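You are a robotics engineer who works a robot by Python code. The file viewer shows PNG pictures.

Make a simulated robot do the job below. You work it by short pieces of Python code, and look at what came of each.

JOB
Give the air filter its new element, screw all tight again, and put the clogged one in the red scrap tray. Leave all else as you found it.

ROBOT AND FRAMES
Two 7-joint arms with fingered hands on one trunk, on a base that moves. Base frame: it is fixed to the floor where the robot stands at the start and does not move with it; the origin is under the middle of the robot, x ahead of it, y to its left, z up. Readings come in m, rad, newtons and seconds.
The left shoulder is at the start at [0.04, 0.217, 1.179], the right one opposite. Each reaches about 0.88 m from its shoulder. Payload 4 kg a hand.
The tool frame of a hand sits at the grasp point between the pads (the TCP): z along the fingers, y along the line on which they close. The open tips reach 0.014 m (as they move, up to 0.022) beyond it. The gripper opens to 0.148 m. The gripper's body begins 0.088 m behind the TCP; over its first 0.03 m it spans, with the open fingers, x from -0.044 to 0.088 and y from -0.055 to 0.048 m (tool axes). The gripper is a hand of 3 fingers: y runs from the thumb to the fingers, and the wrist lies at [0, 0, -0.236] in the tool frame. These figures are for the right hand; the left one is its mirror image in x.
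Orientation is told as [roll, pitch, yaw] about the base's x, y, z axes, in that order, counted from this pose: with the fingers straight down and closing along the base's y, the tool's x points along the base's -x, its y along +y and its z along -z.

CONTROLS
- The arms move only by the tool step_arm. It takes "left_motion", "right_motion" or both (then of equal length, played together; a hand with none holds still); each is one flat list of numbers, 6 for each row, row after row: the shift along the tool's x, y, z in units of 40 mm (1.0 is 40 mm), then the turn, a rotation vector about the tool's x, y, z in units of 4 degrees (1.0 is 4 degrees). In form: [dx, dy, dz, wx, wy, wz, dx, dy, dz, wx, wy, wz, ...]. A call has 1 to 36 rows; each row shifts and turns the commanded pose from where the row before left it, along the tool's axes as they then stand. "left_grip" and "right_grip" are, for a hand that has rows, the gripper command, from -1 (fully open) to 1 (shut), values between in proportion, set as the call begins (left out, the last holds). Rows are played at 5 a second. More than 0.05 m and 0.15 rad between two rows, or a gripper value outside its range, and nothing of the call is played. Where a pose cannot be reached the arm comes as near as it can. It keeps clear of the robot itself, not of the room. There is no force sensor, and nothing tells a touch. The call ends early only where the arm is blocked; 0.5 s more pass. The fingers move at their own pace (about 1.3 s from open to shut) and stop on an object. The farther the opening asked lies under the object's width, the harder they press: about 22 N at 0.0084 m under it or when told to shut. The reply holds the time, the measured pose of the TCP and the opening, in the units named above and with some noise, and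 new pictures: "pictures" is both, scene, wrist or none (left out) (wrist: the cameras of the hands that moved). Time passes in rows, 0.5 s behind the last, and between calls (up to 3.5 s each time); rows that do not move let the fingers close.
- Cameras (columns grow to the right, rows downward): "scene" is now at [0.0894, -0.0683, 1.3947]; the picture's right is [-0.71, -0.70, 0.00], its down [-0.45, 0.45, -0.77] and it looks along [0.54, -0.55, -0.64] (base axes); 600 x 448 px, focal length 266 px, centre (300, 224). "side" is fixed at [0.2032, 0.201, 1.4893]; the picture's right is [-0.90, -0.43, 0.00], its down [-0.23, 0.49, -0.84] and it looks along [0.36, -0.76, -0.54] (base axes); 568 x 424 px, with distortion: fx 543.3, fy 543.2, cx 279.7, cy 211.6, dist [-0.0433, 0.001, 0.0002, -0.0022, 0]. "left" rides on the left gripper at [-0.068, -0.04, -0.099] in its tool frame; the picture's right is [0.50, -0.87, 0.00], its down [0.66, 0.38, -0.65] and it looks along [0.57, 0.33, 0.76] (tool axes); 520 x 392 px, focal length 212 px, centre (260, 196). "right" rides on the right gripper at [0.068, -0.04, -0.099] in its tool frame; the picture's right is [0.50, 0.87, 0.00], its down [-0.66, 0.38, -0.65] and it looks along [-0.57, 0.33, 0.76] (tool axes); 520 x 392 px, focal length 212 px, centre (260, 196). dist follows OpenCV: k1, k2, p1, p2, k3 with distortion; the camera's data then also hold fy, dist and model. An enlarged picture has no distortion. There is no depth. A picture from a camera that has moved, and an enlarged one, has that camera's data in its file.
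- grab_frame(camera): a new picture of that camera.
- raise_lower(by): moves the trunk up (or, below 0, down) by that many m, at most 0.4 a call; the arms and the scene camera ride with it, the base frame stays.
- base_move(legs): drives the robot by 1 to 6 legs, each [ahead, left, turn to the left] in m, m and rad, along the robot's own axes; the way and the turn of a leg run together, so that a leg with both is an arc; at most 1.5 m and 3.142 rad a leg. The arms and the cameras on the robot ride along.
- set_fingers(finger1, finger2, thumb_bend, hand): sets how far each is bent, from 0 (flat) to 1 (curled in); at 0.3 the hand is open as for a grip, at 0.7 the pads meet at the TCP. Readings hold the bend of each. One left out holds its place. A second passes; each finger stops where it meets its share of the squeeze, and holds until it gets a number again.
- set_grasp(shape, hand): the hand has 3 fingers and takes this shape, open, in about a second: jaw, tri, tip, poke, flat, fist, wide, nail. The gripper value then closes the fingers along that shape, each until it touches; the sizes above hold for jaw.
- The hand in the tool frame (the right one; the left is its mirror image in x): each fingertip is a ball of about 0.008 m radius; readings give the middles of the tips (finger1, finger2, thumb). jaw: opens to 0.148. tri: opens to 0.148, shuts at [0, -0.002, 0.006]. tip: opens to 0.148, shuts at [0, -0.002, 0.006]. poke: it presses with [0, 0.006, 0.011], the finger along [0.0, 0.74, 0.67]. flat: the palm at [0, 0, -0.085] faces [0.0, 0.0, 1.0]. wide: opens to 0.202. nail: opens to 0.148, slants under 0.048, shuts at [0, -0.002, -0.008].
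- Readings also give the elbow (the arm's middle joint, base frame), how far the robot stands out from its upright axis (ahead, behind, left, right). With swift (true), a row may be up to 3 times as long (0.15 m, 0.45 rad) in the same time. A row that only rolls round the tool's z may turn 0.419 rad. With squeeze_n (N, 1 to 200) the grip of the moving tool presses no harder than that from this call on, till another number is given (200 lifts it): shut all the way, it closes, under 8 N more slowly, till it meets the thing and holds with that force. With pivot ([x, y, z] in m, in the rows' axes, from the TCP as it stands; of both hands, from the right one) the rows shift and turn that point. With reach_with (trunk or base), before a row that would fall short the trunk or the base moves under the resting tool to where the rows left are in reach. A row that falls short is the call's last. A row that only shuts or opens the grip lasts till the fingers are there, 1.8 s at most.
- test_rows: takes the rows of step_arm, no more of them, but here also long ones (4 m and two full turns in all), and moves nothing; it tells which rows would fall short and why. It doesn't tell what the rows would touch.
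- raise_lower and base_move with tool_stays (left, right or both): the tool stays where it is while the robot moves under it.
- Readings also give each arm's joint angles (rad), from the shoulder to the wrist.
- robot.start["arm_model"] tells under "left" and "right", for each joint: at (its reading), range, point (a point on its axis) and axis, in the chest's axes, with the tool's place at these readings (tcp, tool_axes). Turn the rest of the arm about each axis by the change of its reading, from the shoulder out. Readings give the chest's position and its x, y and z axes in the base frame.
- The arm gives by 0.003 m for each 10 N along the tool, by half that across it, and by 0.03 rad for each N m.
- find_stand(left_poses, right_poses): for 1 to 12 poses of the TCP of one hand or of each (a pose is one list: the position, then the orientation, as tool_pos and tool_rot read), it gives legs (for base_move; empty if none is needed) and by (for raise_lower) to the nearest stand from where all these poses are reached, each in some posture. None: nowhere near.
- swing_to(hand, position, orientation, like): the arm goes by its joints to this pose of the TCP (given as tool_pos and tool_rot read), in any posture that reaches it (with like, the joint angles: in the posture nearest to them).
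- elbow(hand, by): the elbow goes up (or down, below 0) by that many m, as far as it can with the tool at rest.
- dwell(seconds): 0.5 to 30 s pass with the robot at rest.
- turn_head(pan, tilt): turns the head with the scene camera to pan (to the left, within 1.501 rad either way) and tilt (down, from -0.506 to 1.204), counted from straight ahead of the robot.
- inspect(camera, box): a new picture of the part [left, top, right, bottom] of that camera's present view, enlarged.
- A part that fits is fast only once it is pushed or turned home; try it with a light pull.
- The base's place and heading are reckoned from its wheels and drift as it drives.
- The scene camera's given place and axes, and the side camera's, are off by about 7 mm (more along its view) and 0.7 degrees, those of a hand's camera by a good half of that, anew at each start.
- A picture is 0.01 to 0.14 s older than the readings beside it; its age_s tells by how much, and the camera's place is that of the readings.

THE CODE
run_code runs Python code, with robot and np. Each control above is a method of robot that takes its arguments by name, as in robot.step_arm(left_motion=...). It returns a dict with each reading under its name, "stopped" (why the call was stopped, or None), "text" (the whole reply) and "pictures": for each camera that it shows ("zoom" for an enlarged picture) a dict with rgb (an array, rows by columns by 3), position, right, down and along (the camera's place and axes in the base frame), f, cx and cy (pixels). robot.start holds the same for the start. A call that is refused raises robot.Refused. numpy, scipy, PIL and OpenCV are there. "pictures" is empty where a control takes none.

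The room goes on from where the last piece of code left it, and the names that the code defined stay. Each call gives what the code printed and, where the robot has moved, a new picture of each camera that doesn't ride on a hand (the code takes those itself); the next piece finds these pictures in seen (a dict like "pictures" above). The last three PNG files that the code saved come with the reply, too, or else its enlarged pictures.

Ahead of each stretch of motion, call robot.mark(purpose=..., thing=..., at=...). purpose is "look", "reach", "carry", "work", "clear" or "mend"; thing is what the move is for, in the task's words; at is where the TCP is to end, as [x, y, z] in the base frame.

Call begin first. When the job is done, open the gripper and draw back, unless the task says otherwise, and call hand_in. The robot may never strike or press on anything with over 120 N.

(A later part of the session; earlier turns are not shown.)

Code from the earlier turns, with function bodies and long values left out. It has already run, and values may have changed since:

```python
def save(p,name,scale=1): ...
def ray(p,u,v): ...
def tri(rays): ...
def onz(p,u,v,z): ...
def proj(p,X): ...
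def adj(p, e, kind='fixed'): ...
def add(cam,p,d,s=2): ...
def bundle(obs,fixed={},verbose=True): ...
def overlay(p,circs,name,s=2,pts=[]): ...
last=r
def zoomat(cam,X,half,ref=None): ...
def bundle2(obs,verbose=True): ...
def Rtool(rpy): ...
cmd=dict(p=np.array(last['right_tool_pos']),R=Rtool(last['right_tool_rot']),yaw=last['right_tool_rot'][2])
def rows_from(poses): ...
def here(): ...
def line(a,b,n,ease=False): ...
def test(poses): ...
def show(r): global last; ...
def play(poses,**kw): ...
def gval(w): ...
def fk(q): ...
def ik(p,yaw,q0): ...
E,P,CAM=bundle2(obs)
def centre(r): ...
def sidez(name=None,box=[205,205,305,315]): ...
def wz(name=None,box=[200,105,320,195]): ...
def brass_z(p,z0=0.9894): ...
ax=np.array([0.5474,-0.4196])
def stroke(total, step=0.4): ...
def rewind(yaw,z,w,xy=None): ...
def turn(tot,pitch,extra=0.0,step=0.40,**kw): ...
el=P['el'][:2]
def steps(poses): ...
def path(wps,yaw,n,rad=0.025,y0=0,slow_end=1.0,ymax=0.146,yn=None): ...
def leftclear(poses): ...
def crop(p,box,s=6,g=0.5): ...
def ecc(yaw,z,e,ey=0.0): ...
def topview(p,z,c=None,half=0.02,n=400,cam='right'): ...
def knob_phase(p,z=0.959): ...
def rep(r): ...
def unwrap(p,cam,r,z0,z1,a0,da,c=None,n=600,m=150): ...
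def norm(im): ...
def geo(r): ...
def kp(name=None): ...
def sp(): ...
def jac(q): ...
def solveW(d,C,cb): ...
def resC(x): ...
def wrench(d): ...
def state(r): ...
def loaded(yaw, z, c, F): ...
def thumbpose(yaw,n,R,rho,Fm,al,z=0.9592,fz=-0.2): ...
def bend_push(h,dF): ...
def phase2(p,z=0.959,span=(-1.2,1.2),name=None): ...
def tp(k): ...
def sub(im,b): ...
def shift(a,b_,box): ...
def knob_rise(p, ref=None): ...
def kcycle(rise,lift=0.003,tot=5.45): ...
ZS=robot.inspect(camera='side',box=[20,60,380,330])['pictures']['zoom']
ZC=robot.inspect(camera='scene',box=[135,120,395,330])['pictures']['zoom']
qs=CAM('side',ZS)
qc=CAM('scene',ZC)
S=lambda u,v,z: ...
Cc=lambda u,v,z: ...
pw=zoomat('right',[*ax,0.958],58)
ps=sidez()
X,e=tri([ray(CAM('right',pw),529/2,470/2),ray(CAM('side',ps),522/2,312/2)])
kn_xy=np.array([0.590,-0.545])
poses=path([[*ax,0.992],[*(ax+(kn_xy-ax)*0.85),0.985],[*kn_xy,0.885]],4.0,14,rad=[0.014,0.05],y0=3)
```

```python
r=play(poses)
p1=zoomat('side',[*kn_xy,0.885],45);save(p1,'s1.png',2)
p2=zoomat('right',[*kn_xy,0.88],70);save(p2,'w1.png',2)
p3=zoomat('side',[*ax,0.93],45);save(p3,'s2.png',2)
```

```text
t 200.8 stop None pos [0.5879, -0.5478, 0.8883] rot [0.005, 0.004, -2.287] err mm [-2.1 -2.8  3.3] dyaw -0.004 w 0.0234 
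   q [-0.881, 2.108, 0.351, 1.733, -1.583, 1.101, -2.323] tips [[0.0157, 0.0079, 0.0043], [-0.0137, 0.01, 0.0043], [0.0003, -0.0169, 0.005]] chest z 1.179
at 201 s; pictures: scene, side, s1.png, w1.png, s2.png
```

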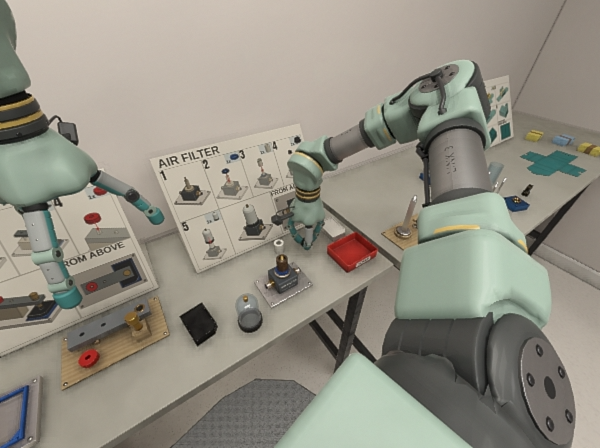

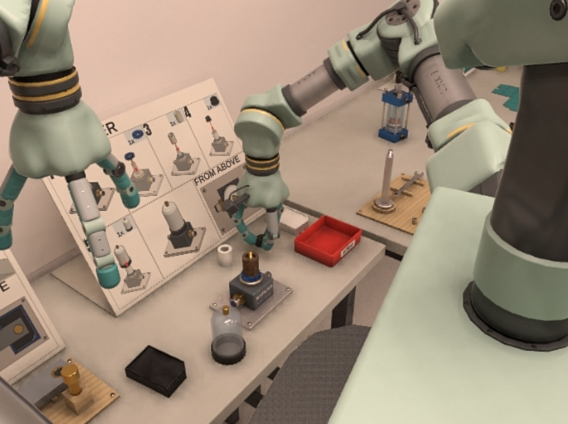

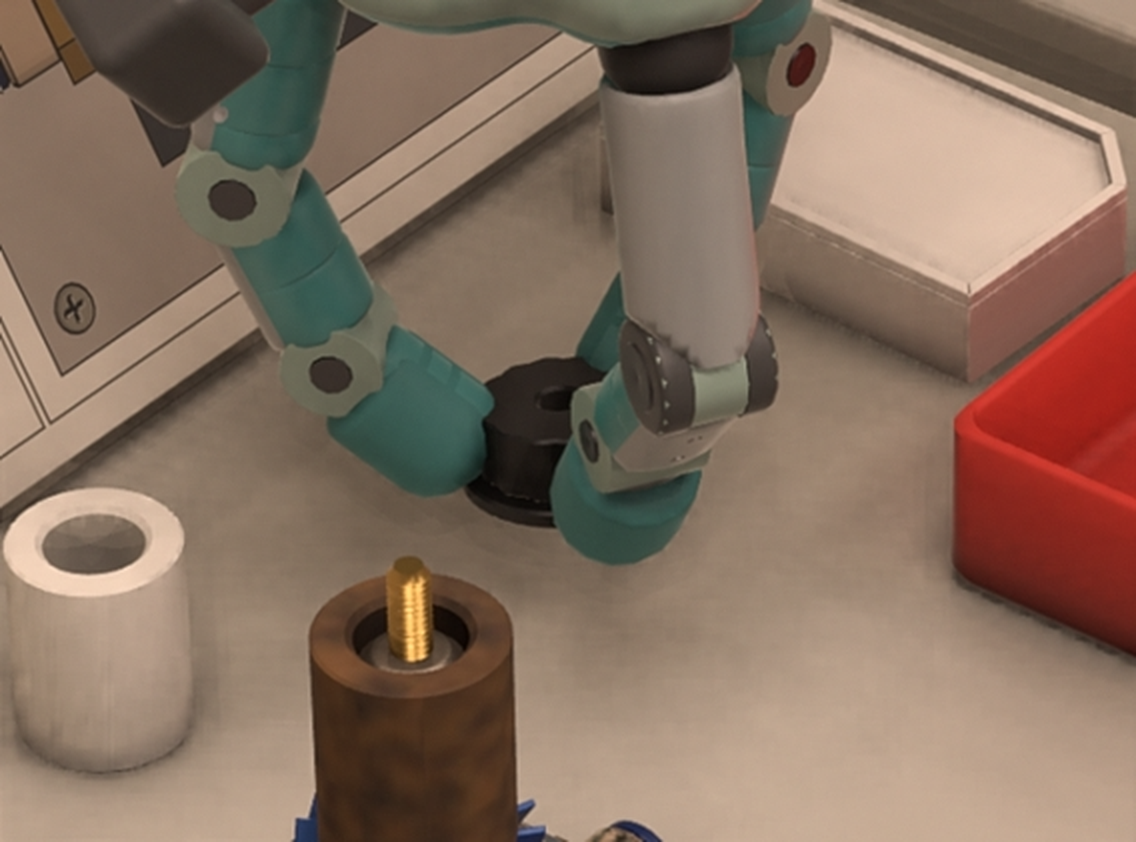

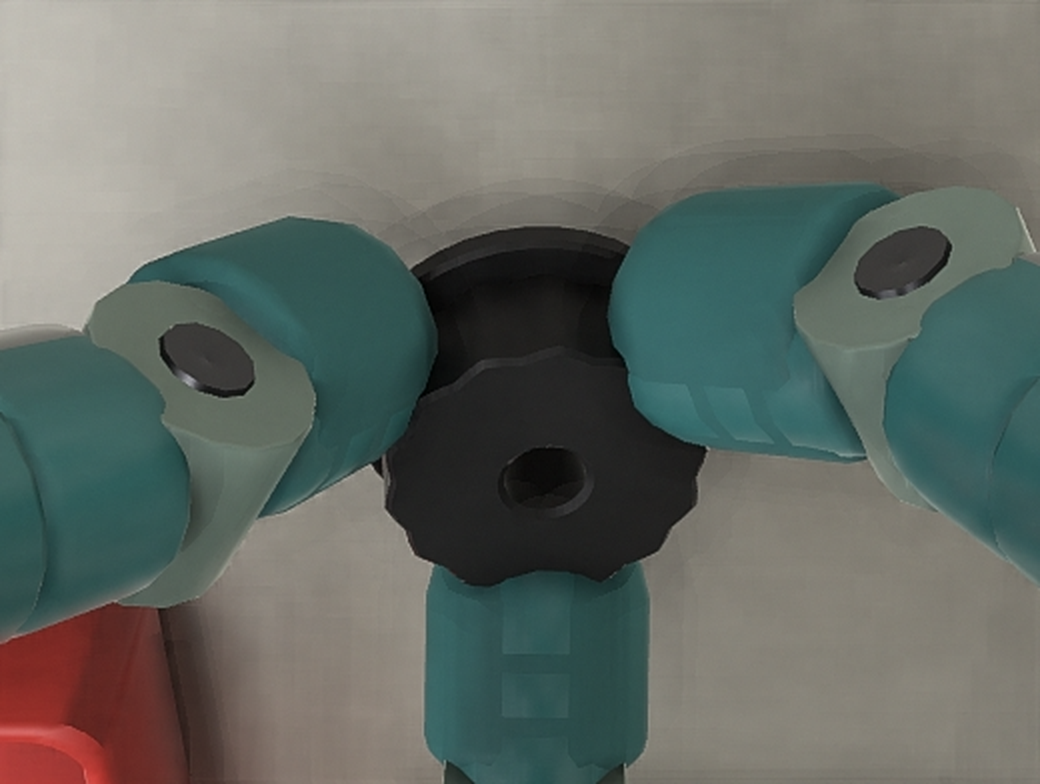

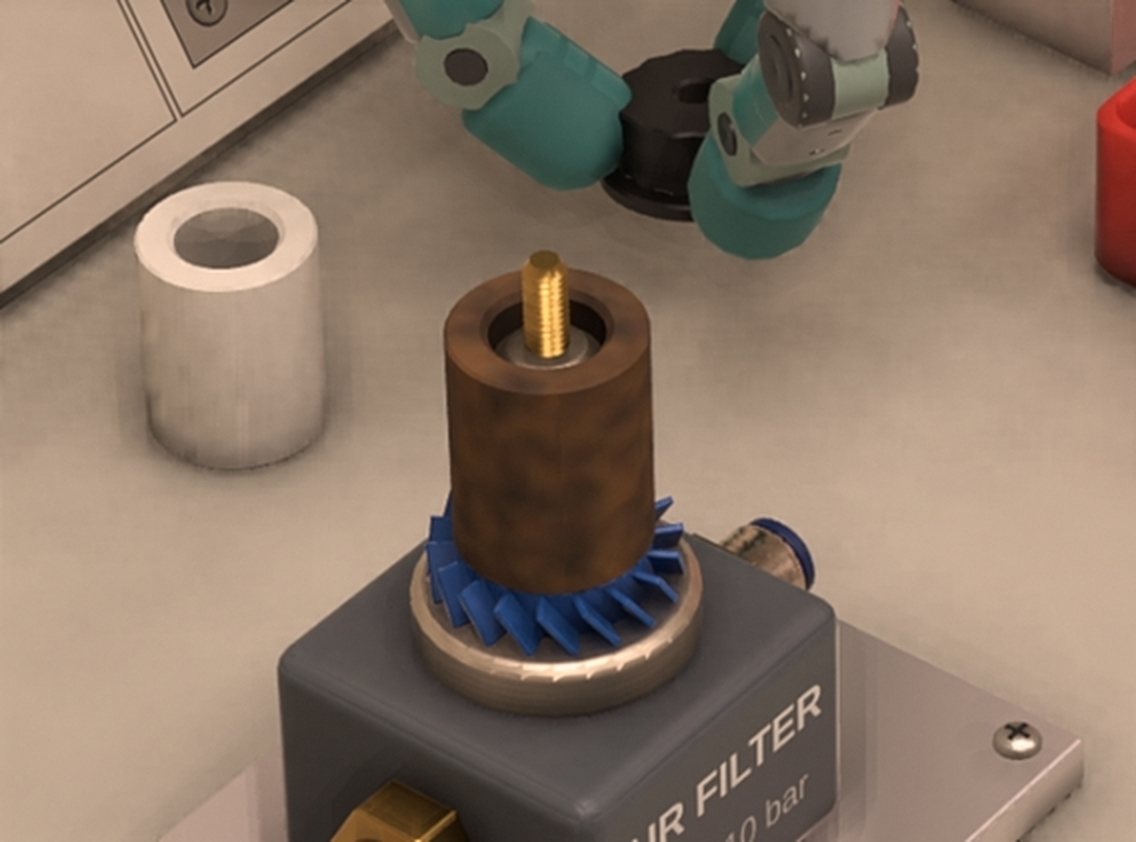

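```python
X,e=tri([ray(CAM('right',p2),546/2,481/2),ray(CAM('side',p1),561/2,398/2)]);print('hole',X,e, 'in tool',Rtool(last['right_tool_rot']).T@(X-np.array(last['right_tool_pos'])))
dz=X[2]-0.014-0.851;print('gap',dz)
dz=float(np.clip(dz-0.0005,0.022,0.0255))
h=here()
r=play(line(h,h-[0,0,dz,0],4,True))
p1=zoomat('side',[*kn_xy,0.87],45);save(p1,'s1.png',2)
p2=zoomat('right',[*kn_xy,0.857],70);save(p2,'w1.png',2)
X,e=tri([ray(CAM('right',p2),546/2,481/2),ray(CAM('side',p1),561/2,398/2)])
```

```text
hole [ 0.5928 -0.5515  0.8843] [5.6201714364295676e-05, 5.6201714364214355e-05] in tool [0.0004 0.0061 0.004 ]
gap 0.01934033302284055
t 202.1 stop None pos [0.5898, -0.5477, 0.8667] rot [0.003, 0.004, -2.287] err mm [-0.2 -2.7  3.7] dyaw -0.004 w 0.0234 
   q [-0.949, 2.114, 0.365, 1.717, -1.583, 1.045, -2.299] tips [[0.0157, 0.0079, 0.0043], [-0.0137, 0.01, 0.0043], [0.0003, -0.0169, 0.005]] chest z 1.179
at 202 s; pictures: scene, side, s1.png, w1.png
```

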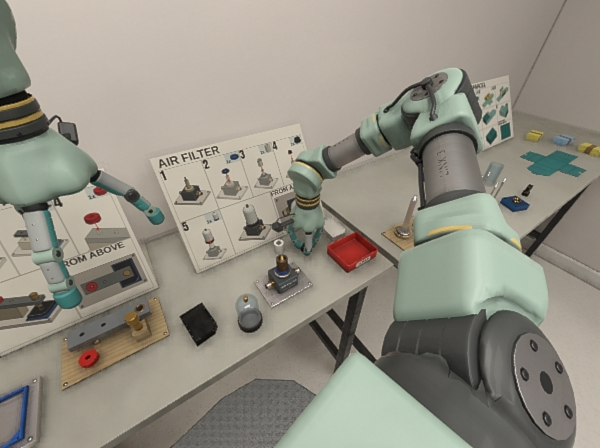

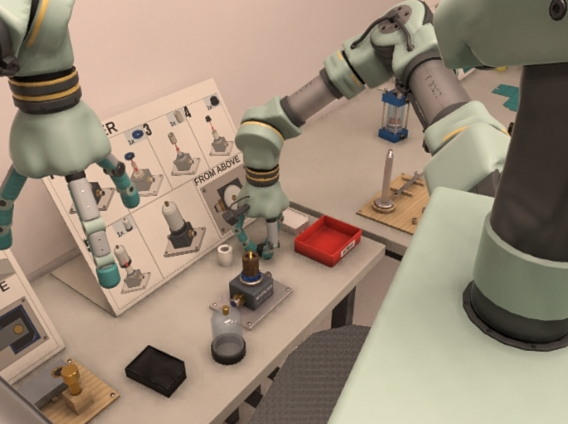

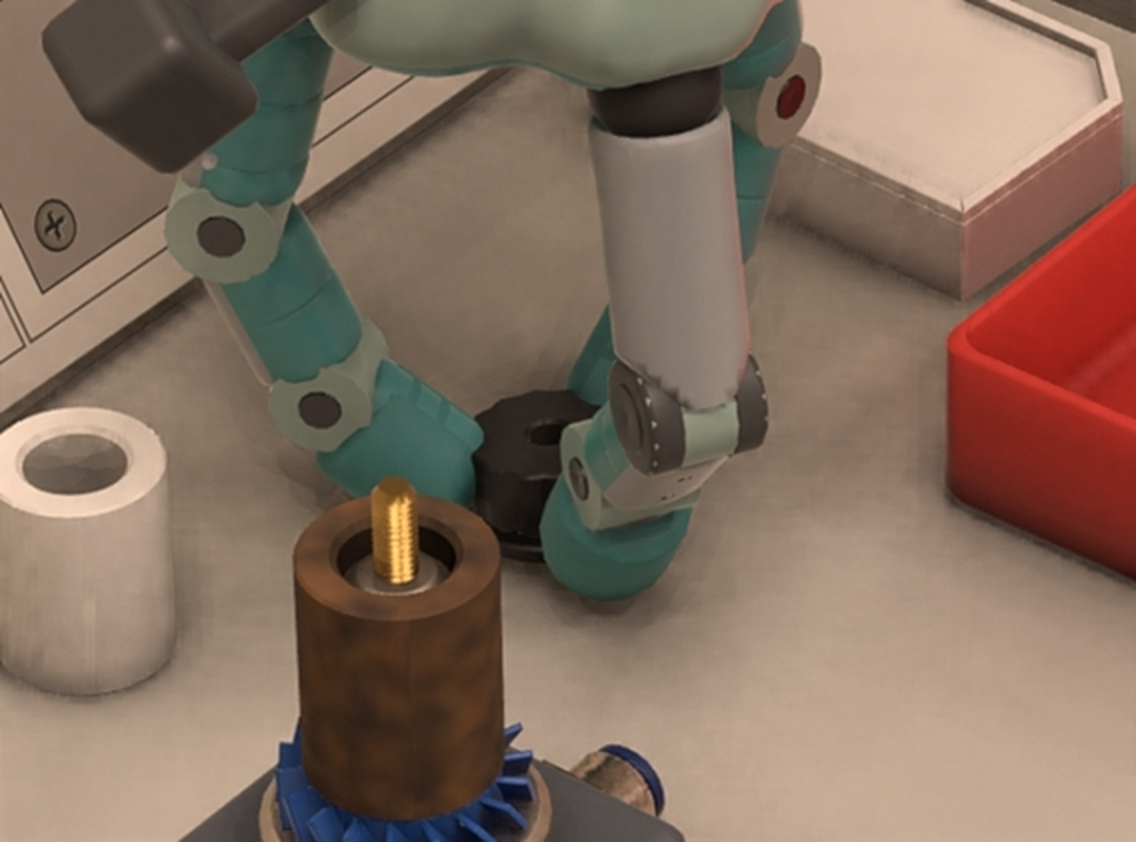

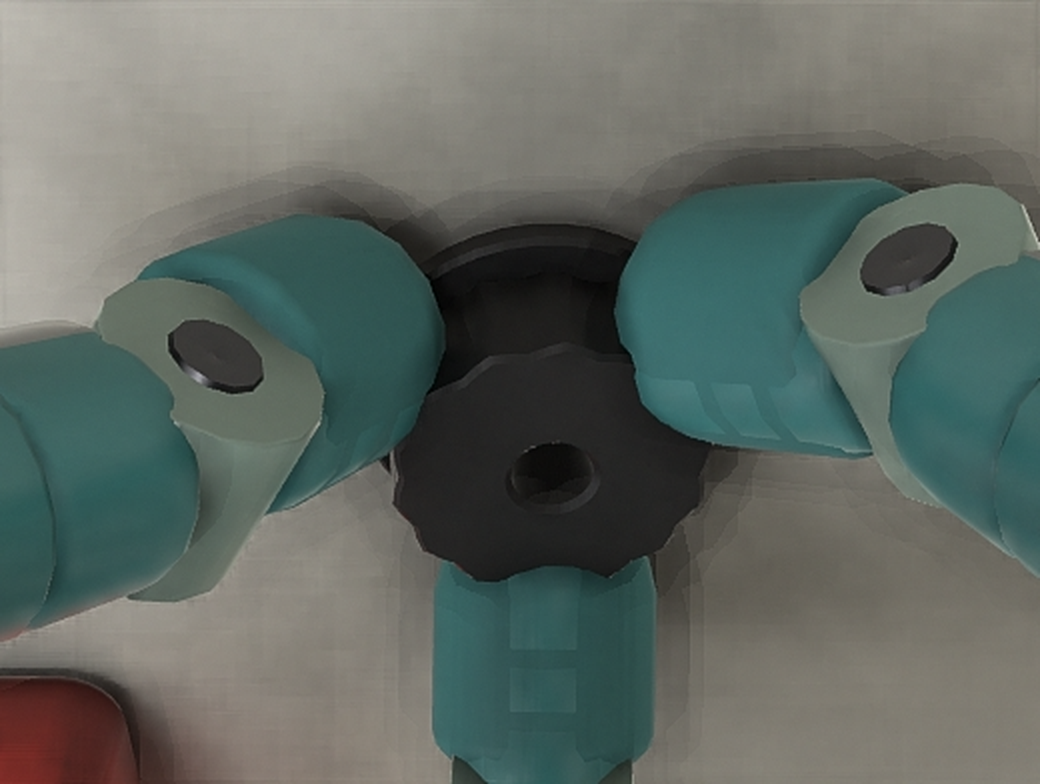

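```python
h=here();r=play([h-[0,0,0.0025,0]])
kn_set=here().copy()
robot.mark(purpose='reach',thing='clogged element',at=[*ax,0.937])
P1=path([[*kn_xy,0.93],[*(kn_xy+(ax-kn_xy)*0.45),0.985],[*ax,0.985],[*ax,0.937]],4.4,17,rad=[0.04,0.035,0.03],y0=3,yn=13)
poses=[here()+[0,0,0.0008,0]]+P1
print(np.round(poses,3))
r=play(poses,right_grip=gval(0.05))
p1=zoomat('side',[*ax,0.93],55);save(p1,'s1.png',2)
p2=zoomat('right',[*ax,0.935],80);save(p2,'w1.png',2)
geo(r)
```

```text
t 202.5 stop None pos [0.5891, -0.5467, 0.8654] rot [0.005, 0.004, -2.289] err mm [-0.9 -1.7  4.9] dyaw -0.006 w 0.0234 
   q [-0.953, 2.115, 0.365, 1.717, -1.585, 1.042, -2.293] tips [[0.0157, 0.0079, 0.0043], [-0.0137, 0.01, 0.0043], [0.0003, -0.0169, 0.005]] chest z 1.1791
[[ 0.59  -0.545  0.861  4.   ]
 [ 0.59  -0.545  0.866  4.   ]
 [ 0.59  -0.545  0.874  4.   ]
 [ 0.59  -0.545  0.886  4.   ]
 [ 0.59  -0.545  0.901  4.04 ]
 [ 0.589 -0.542  0.918  4.08 ]
 [ 0.587 -0.535  0.935  4.12 ]
 [ 0.583 -0.523  0.95   4.16 ]
 [ 0.578 -0.509  0.965  4.2  ]
 [ 0.572 -0.493  0.976  4.24 ]
 [ 0.566 -0.474  0.983  4.28 ]
 [ 0.56  -0.456  0.985  4.32 ]
 [ 0.554 -0.438  0.984  4.36 ]
 [ 0.549 -0.424  0.976  4.4  ]
 [ 0.547 -0.42   0.963  4.4  ]
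 [ 0.547 -0.42   0.951  4.4  ]
 [ 0.547 -0.42   0.942  4.4  ]
 [ 0.547 -0.42   0.937  4.4  ]]
t 207.1 stop None pos [0.5467, -0.4212, 0.9419] rot [0.0, -0.003, -1.891] err mm [-0.7 -1.6  4.9] dyaw -0.008 w 0.0502 
   q [-0.757, 2.238, 0.429, 2.129, -1.67, 1.138, -2.246] tips [[0.0293, 0.0169, 0.0063], [-0.0276, 0.016, 0.0056], [-0.0001, -0.0333, 0.0061]] chest z 1.1793
   give [-1.8 -0.2 -4.9] c [1.8 0.2] [('f1', 31, np.float64(32.2), np.float64(0.9355)), ('f2', 152, np.float64(33.4), np.float64(0.9364)), ('th', -93, np.float64(33.5), np.float64(0.9358))] [0.56, 0.57, 0.56]
at 207 s; pictures: scene, side, s1.png, w1.png
```

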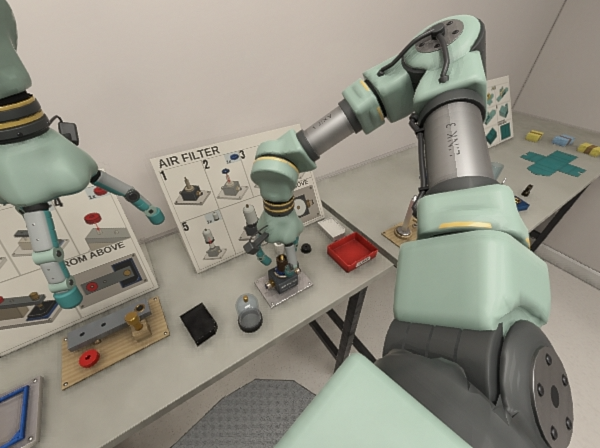

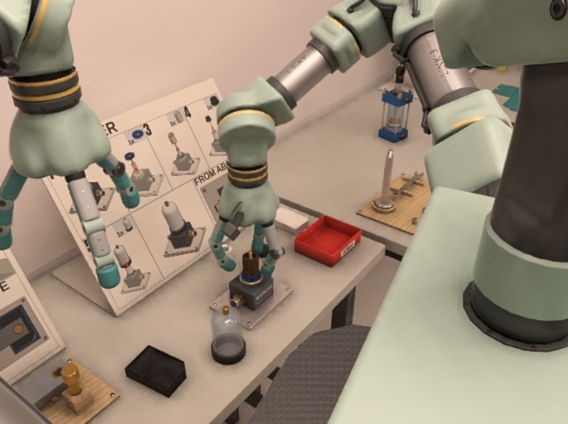

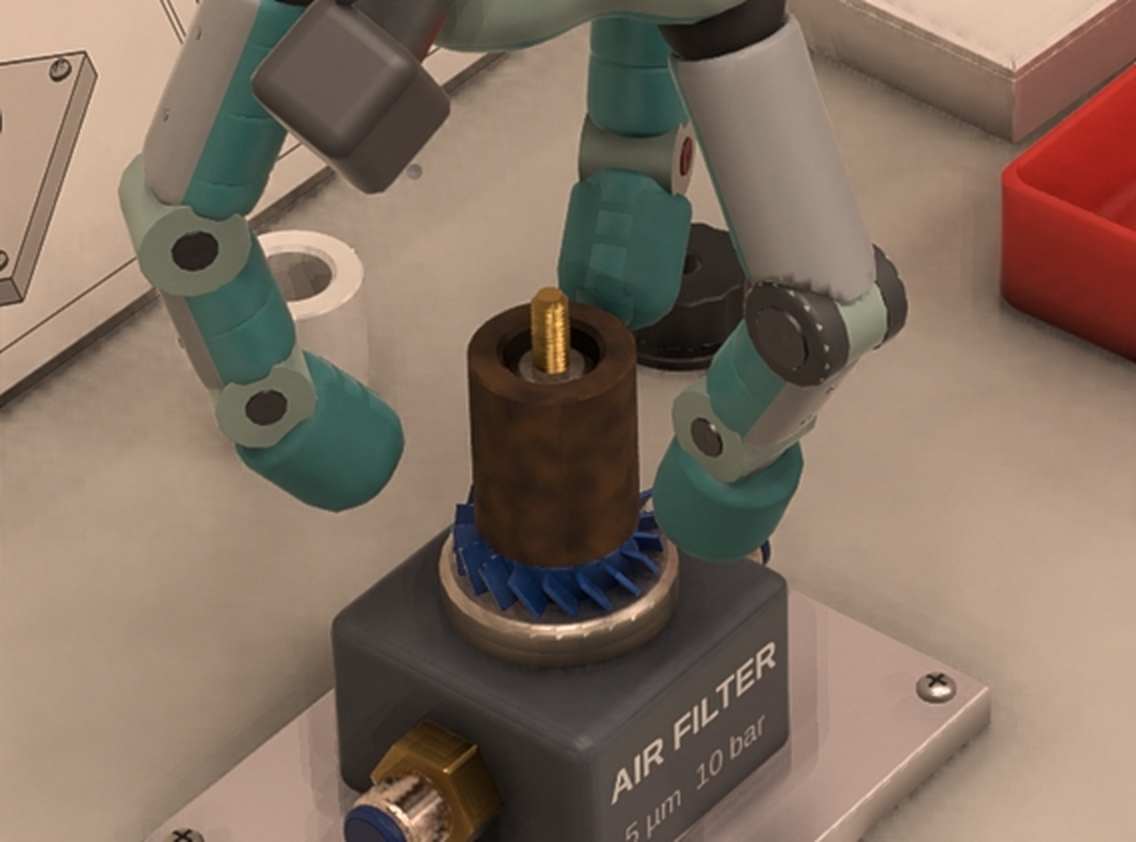

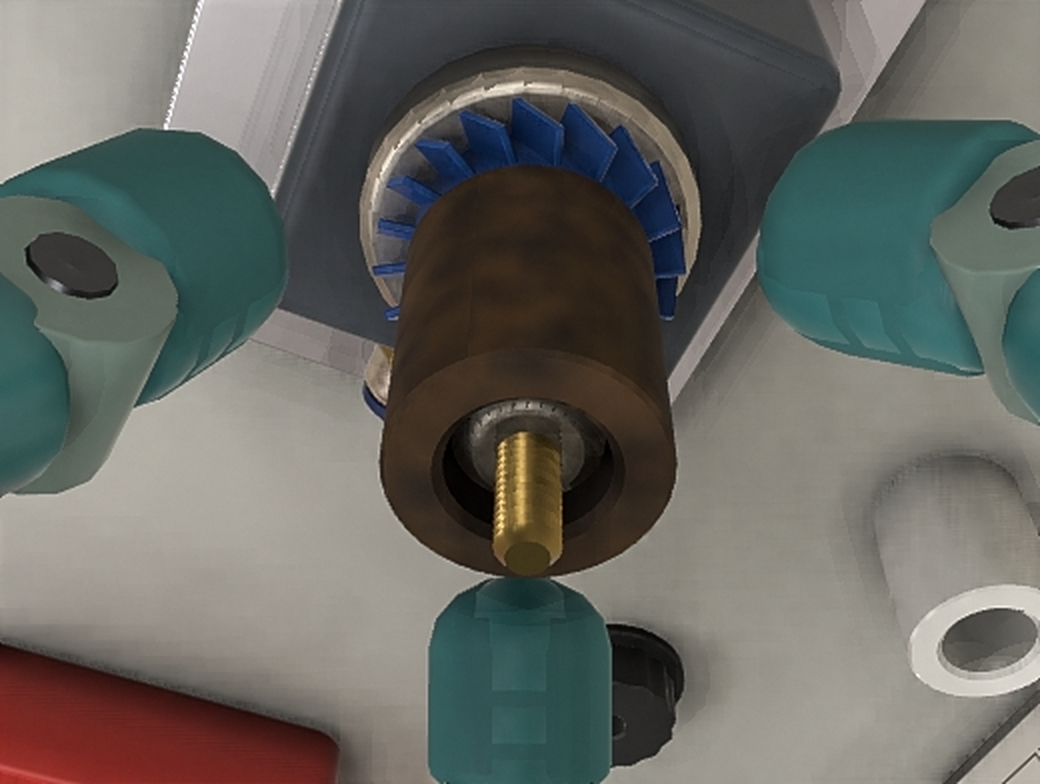

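```python
REF_side_open=zoomat('side',[*ax,0.93],40)
r=play([here()+[0.0004,0.001,-0.001,0]],right_grip=1,squeeze_n=9);geo(r);print(centre(r))
EL_ref=dict(cmd=here().copy(),r=r,w=robot.inspect(camera='right',box=[190,90,330,195])['pictures']['zoom'],s=zoomat('side',[*ax,0.93],40))
save(EL_ref['w'],'w1.png',2);save(EL_ref['s'],'s1.png',2)
```

```text
t 207.8 stop None pos [0.547, -0.4205, 0.9399] rot [0.002, -0.003, -1.891] err mm [-0.8 -1.9  3.9] dyaw -0.008 w 0.0353 
   q [-0.759, 2.238, 0.429, 2.129, -1.674, 1.134, -2.243] tips [[0.0225, 0.0126, 0.0057], [-0.0232, 0.0131, 0.005], [0.0003, -0.0242, 0.0053]] chest z 1.1793
   give [-2.1 -0.2 -3.9] c [1.  0.1] [('f1', 30, np.float64(24.9), np.float64(0.9342)), ('f2', 152, np.float64(27.5), np.float64(0.935)), ('th', -92, np.float64(24.3), np.float64(0.9346))] [0.61, 0.6, 0.61]
(array([ 0.5482, -0.4214,  0.9346]), array([-0.0005,  0.0014,  0.0053]), np.float64(0.017575889530059743))
at 208 s; pictures: scene, side, w1.png, s1.png
```

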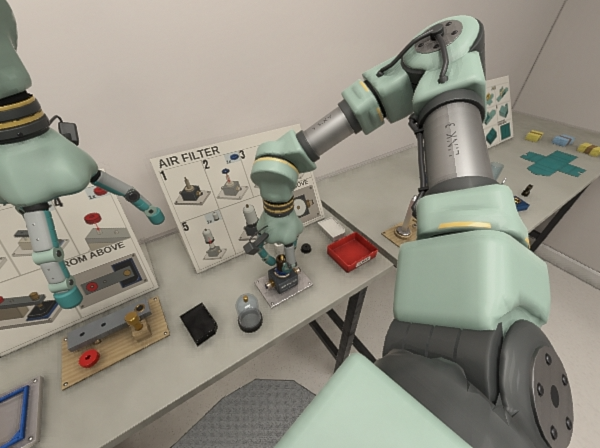

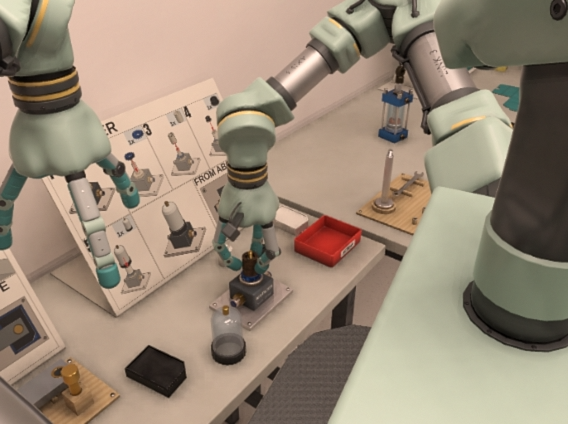

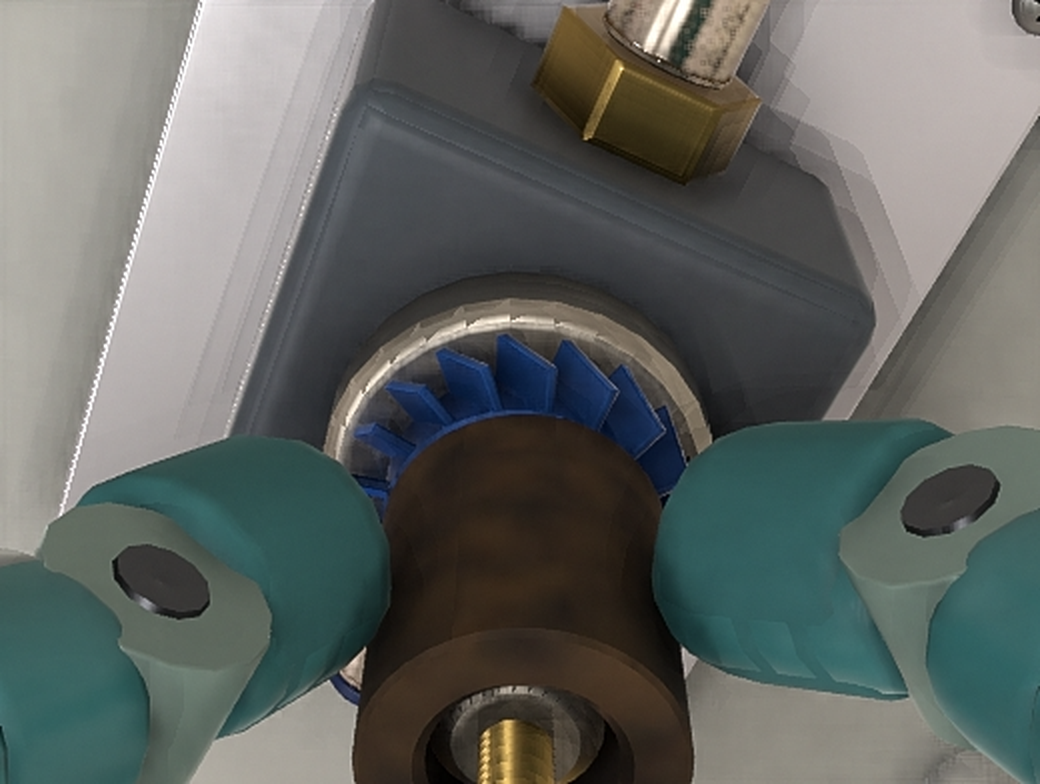

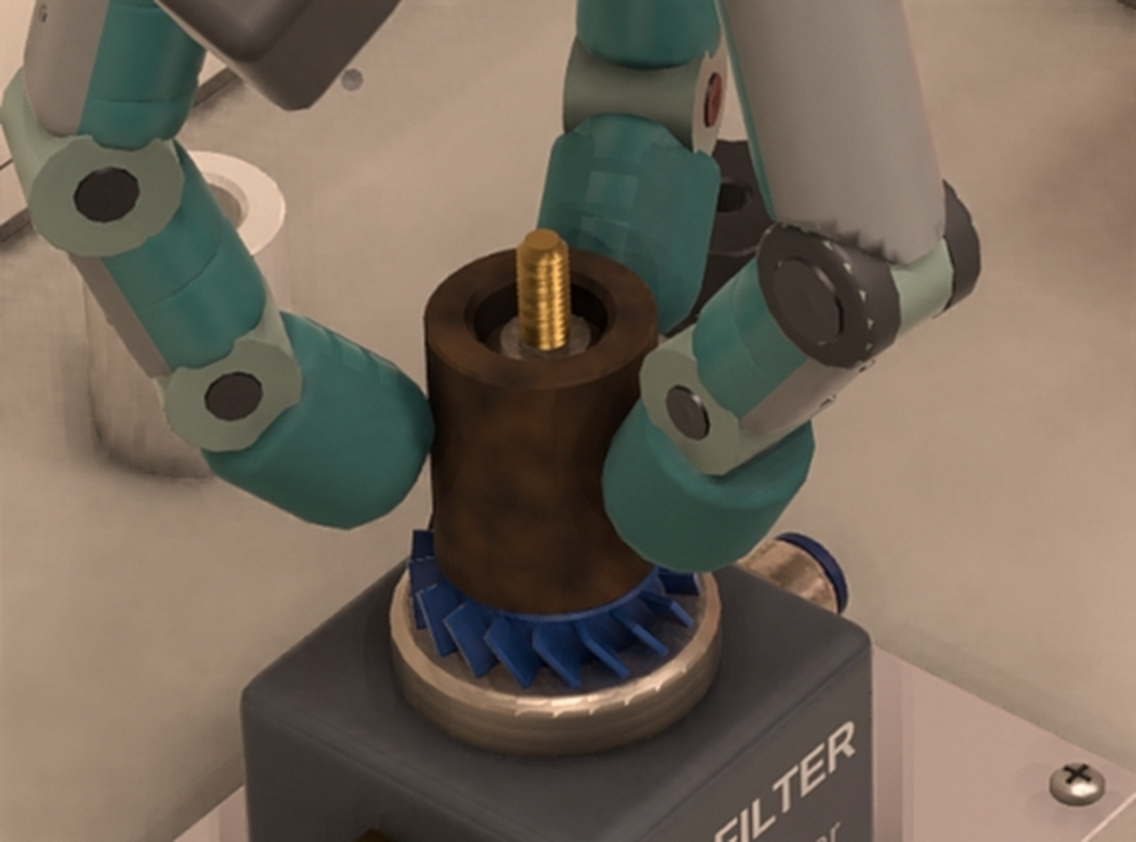

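```python
tr=np.array([0.492,-0.620]);h=here()
robot.mark(purpose='carry',thing='clogged element',at=[*tr,0.882])
up=[h+[0,0,d,0] for d in (0.004,0.012,0.024,0.038)]
sv=dict(cmd);cmd['p']=up[-1][:3].copy()
P1=path([[*h[:2],1.005],[*(h[:2]+(tr-h[:2])*0.9),0.975],[*tr,0.884]],4.3,14,rad=[0.014,0.06],y0=2,slow_end=0.7)
cmd.update(sv)
poses=up+P1;print(np.round(poses,3));test(poses)
```

```text
[[ 0.548 -0.419  0.94   4.4  ]
 [ 0.548 -0.419  0.948  4.4  ]
 [ 0.548 -0.419  0.96   4.4  ]
 [ 0.548 -0.419  0.974  4.4  ]
 [ 0.548 -0.419  0.986  4.4  ]
 [ 0.547 -0.422  1.001  4.4  ]
 [ 0.542 -0.44   1.001  4.392]
 [ 0.536 -0.462  0.998  4.383]
 [ 0.529 -0.486  0.994  4.375]
 [ 0.522 -0.511  0.99   4.367]
 [ 0.515 -0.536  0.986  4.358]
 [ 0.508 -0.562  0.98   4.35 ]
 [ 0.502 -0.584  0.969  4.342]
 [ 0.497 -0.601  0.951  4.333]
 [ 0.495 -0.61   0.93   4.325]
 [ 0.494 -0.614  0.911  4.317]
 [ 0.493 -0.617  0.895  4.308]
 [ 0.492 -0.62   0.884  4.3  ]]
every row is in reach
right fingertips at the last pose, as now bent (base frame): [[0.508, -0.608, 0.882], [0.492, -0.645, 0.883], [0.472, -0.613, 0.882]]
at 208 s; pictures: scene, side
```

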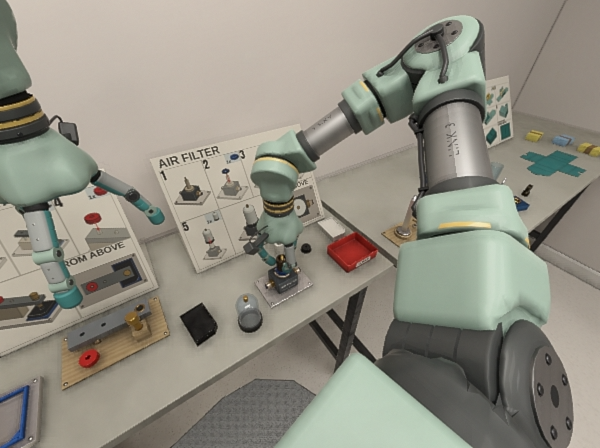

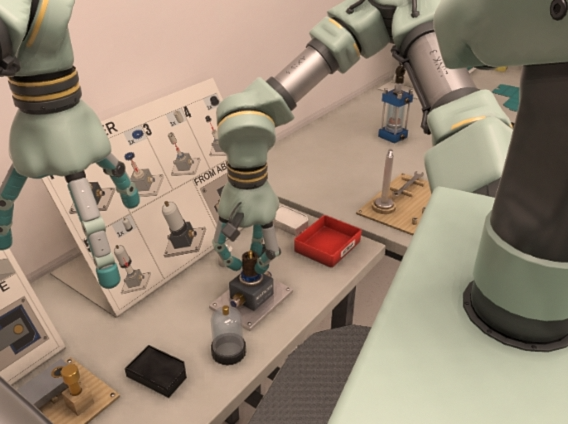

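```python
r=play(poses)
p1=zoomat('side',[*tr,0.885],55);save(p1,'s1.png',2)
p2=zoomat('right',[*tr,0.875],130);save(p2,'w1.png',2)
POST=zoomat('side',[*ax,0.93],40);save(POST,'s2.png',2)
```

```text
t 212.3 stop None pos [0.4905, -0.6201, 0.8858] rot [-0.002, 0.002, -1.986] err mm [-1.5 -0.1  1.8] dyaw -0.003 w 0.0235 
   q [-0.248, 1.789, -0.155, 1.855, -1.843, 1.323, -2.826] tips [[0.0166, 0.0087, 0.0053], [-0.0157, 0.0083, 0.0057], [0.0, -0.0191, 0.0063]] chest z 1.1767
at 212 s; pictures: scene, side, s1.png, w1.png, s2.png
```

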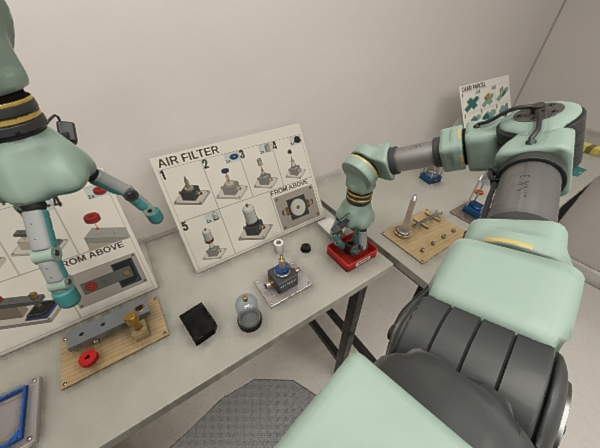

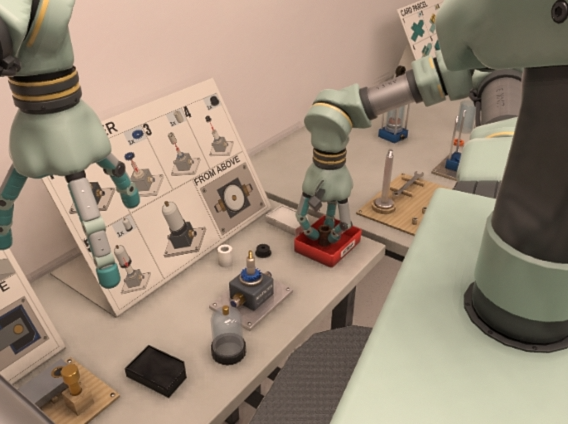

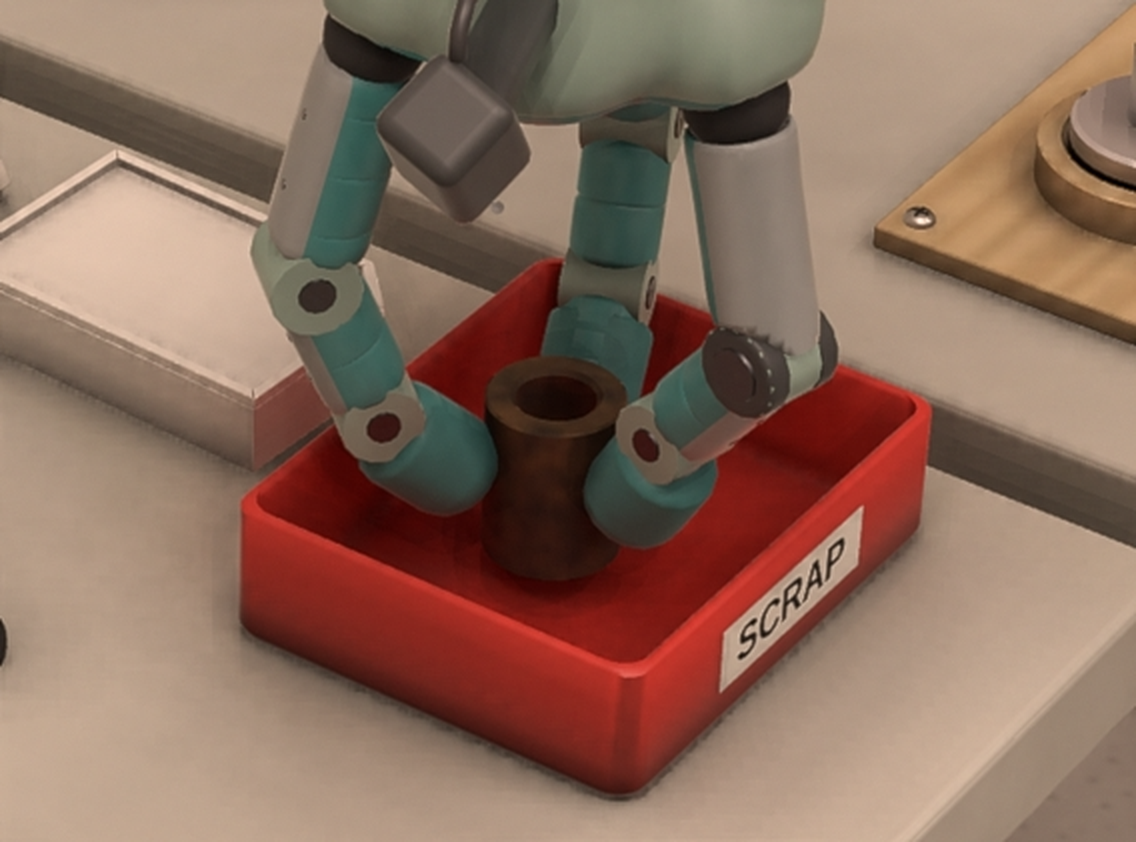

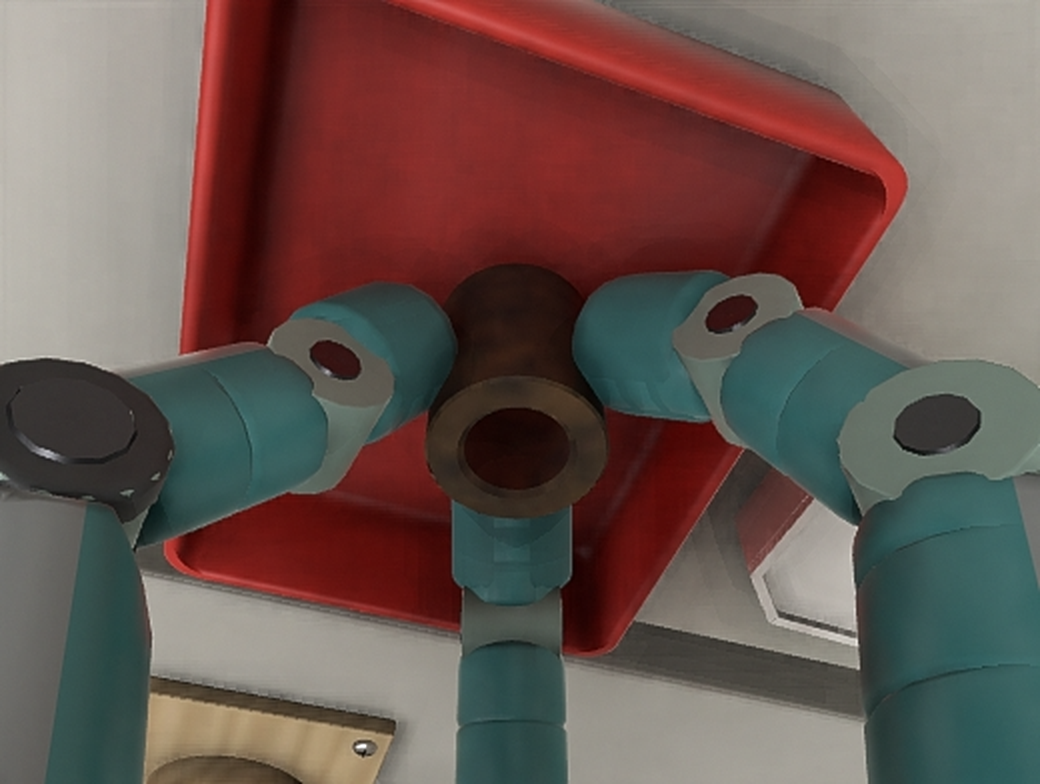

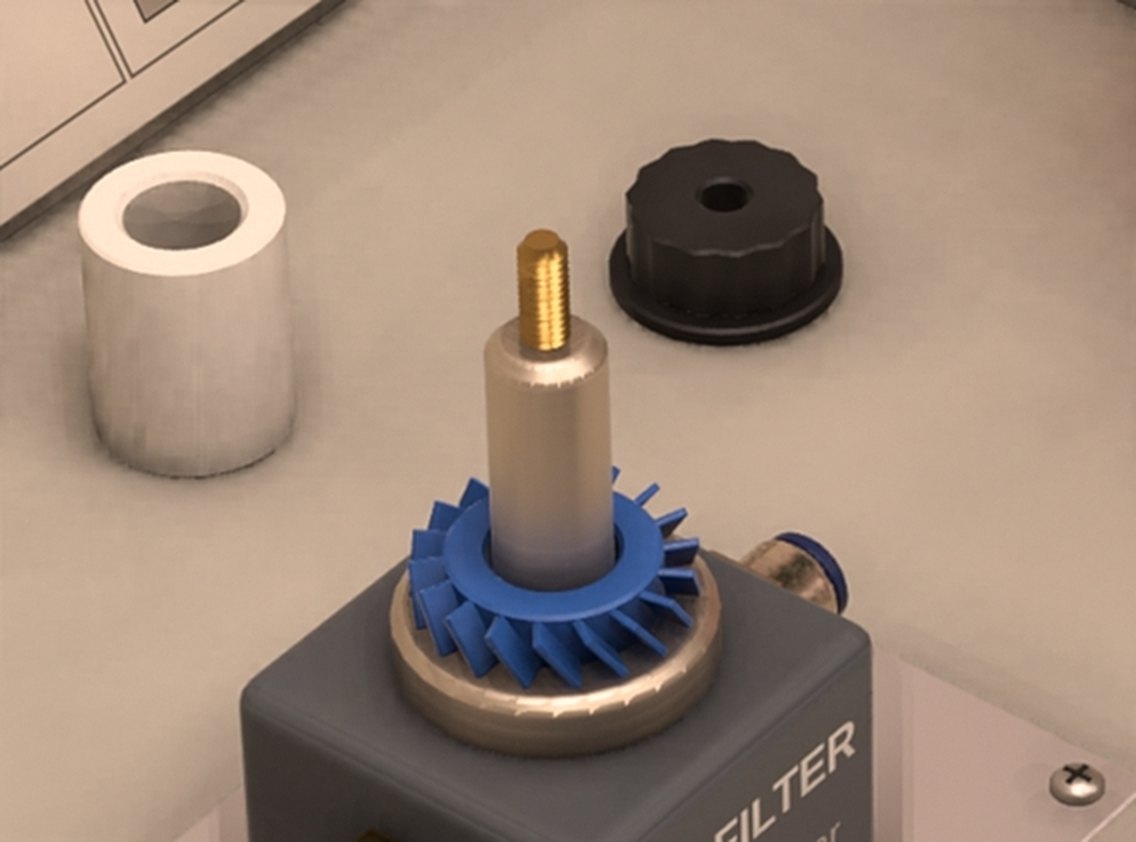

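```python
X,e=tri([ray(CAM('right',p2),517/2,447/2),ray(CAM('side',p1),556/2,397/2)]);print('old top',X,e,'in tool',Rtool(last['right_tool_rot']).T@(X-np.array(last['right_tool_pos'])))
q=CAM('side',POST);print('new el',onz(q,183/2,214/2,0.8835),'knob',onz(q,724/2,194/2,0.865),'stud',onz(q,542/2,240/2,0.956))
r=play([here()-[0,0,0.002,0]])
robot.mark(purpose='reach',thing='new element',at=[*el,0.877])
h=here()
P1=path([[*h[:2],0.935],[*(h[:2]+(el-h[:2])*0.85),0.94],[*el,0.912]],4.45,14,rad=[0.025,0.03],y0=6)
poses=[h+[0,0,0.0015,0]]+P1;print(np.round(poses,3))
r=play(poses,right_grip=gval(0.034))
p1=zoomat('side',[*el,0.89],55);save(p1,'s1.png',2)
p2=zoomat('right',[*el,0.88],70);save(p2,'w1.png',2)
p3=zoomat('side',[*tr,0.875],55);save(p3,'s2.png',2)
```

```text
old top [ 0.4927 -0.618   0.8915] [0.0009315091760210422, 0.0009315091760209164] in tool [ 0.0028  0.0012 -0.0057]
new el [ 0.6393 -0.4897  0.8835] knob [ 0.5891 -0.5458  0.865 ] stud [ 0.5478 -0.4202  0.956 ]
t 213.7 stop None pos [0.4909, -0.62, 0.8861] rot [0.0, 0.002, -1.986] err mm [-1.1  0.   4.1] dyaw -0.003 w 0.0235 
   q [-0.246, 1.787, -0.157, 1.859, -1.845, 1.321, -2.822] tips [[0.0166, 0.0087, 0.0053], [-0.0157, 0.0083, 0.0057], [0.0, -0.0191, 0.0063]] chest z 1.1767
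[[ 0.492 -0.62   0.884  4.3  ]
 [ 0.492 -0.62   0.888  4.3  ]
 [ 0.492 -0.62   0.9    4.3  ]
 [ 0.492 -0.62   0.916  4.3  ]
 [ 0.5   -0.613  0.932  4.3  ]
 [ 0.516 -0.599  0.936  4.3  ]
 [ 0.534 -0.583  0.937  4.3  ]
 [ 0.553 -0.567  0.937  4.319]
 [ 0.571 -0.55   0.938  4.338]
 [ 0.589 -0.535  0.939  4.356]
 [ 0.606 -0.52   0.939  4.375]
 [ 0.62  -0.508  0.934  4.394]
 [ 0.63  -0.499  0.925  4.412]
 [ 0.636 -0.493  0.916  4.431]
 [ 0.64  -0.49   0.912  4.45 ]]
t 217.1 stop None pos [0.6359, -0.4916, 0.9178] rot [-0.001, 0.0, -1.841] err mm [-3.8 -1.3  5.8] dyaw -0.008 w 0.0337 
   q [-0.948, 2.274, 0.476, 1.662, -1.485, 1.159, -2.733] tips [[0.0215, 0.0122, 0.0062], [-0.022, 0.0135, 0.0055], [-0.0005, -0.0239, 0.0057]] chest z 1.1767
at 217 s; pictures: scene, side, s1.png, w1.png, s2.png
```

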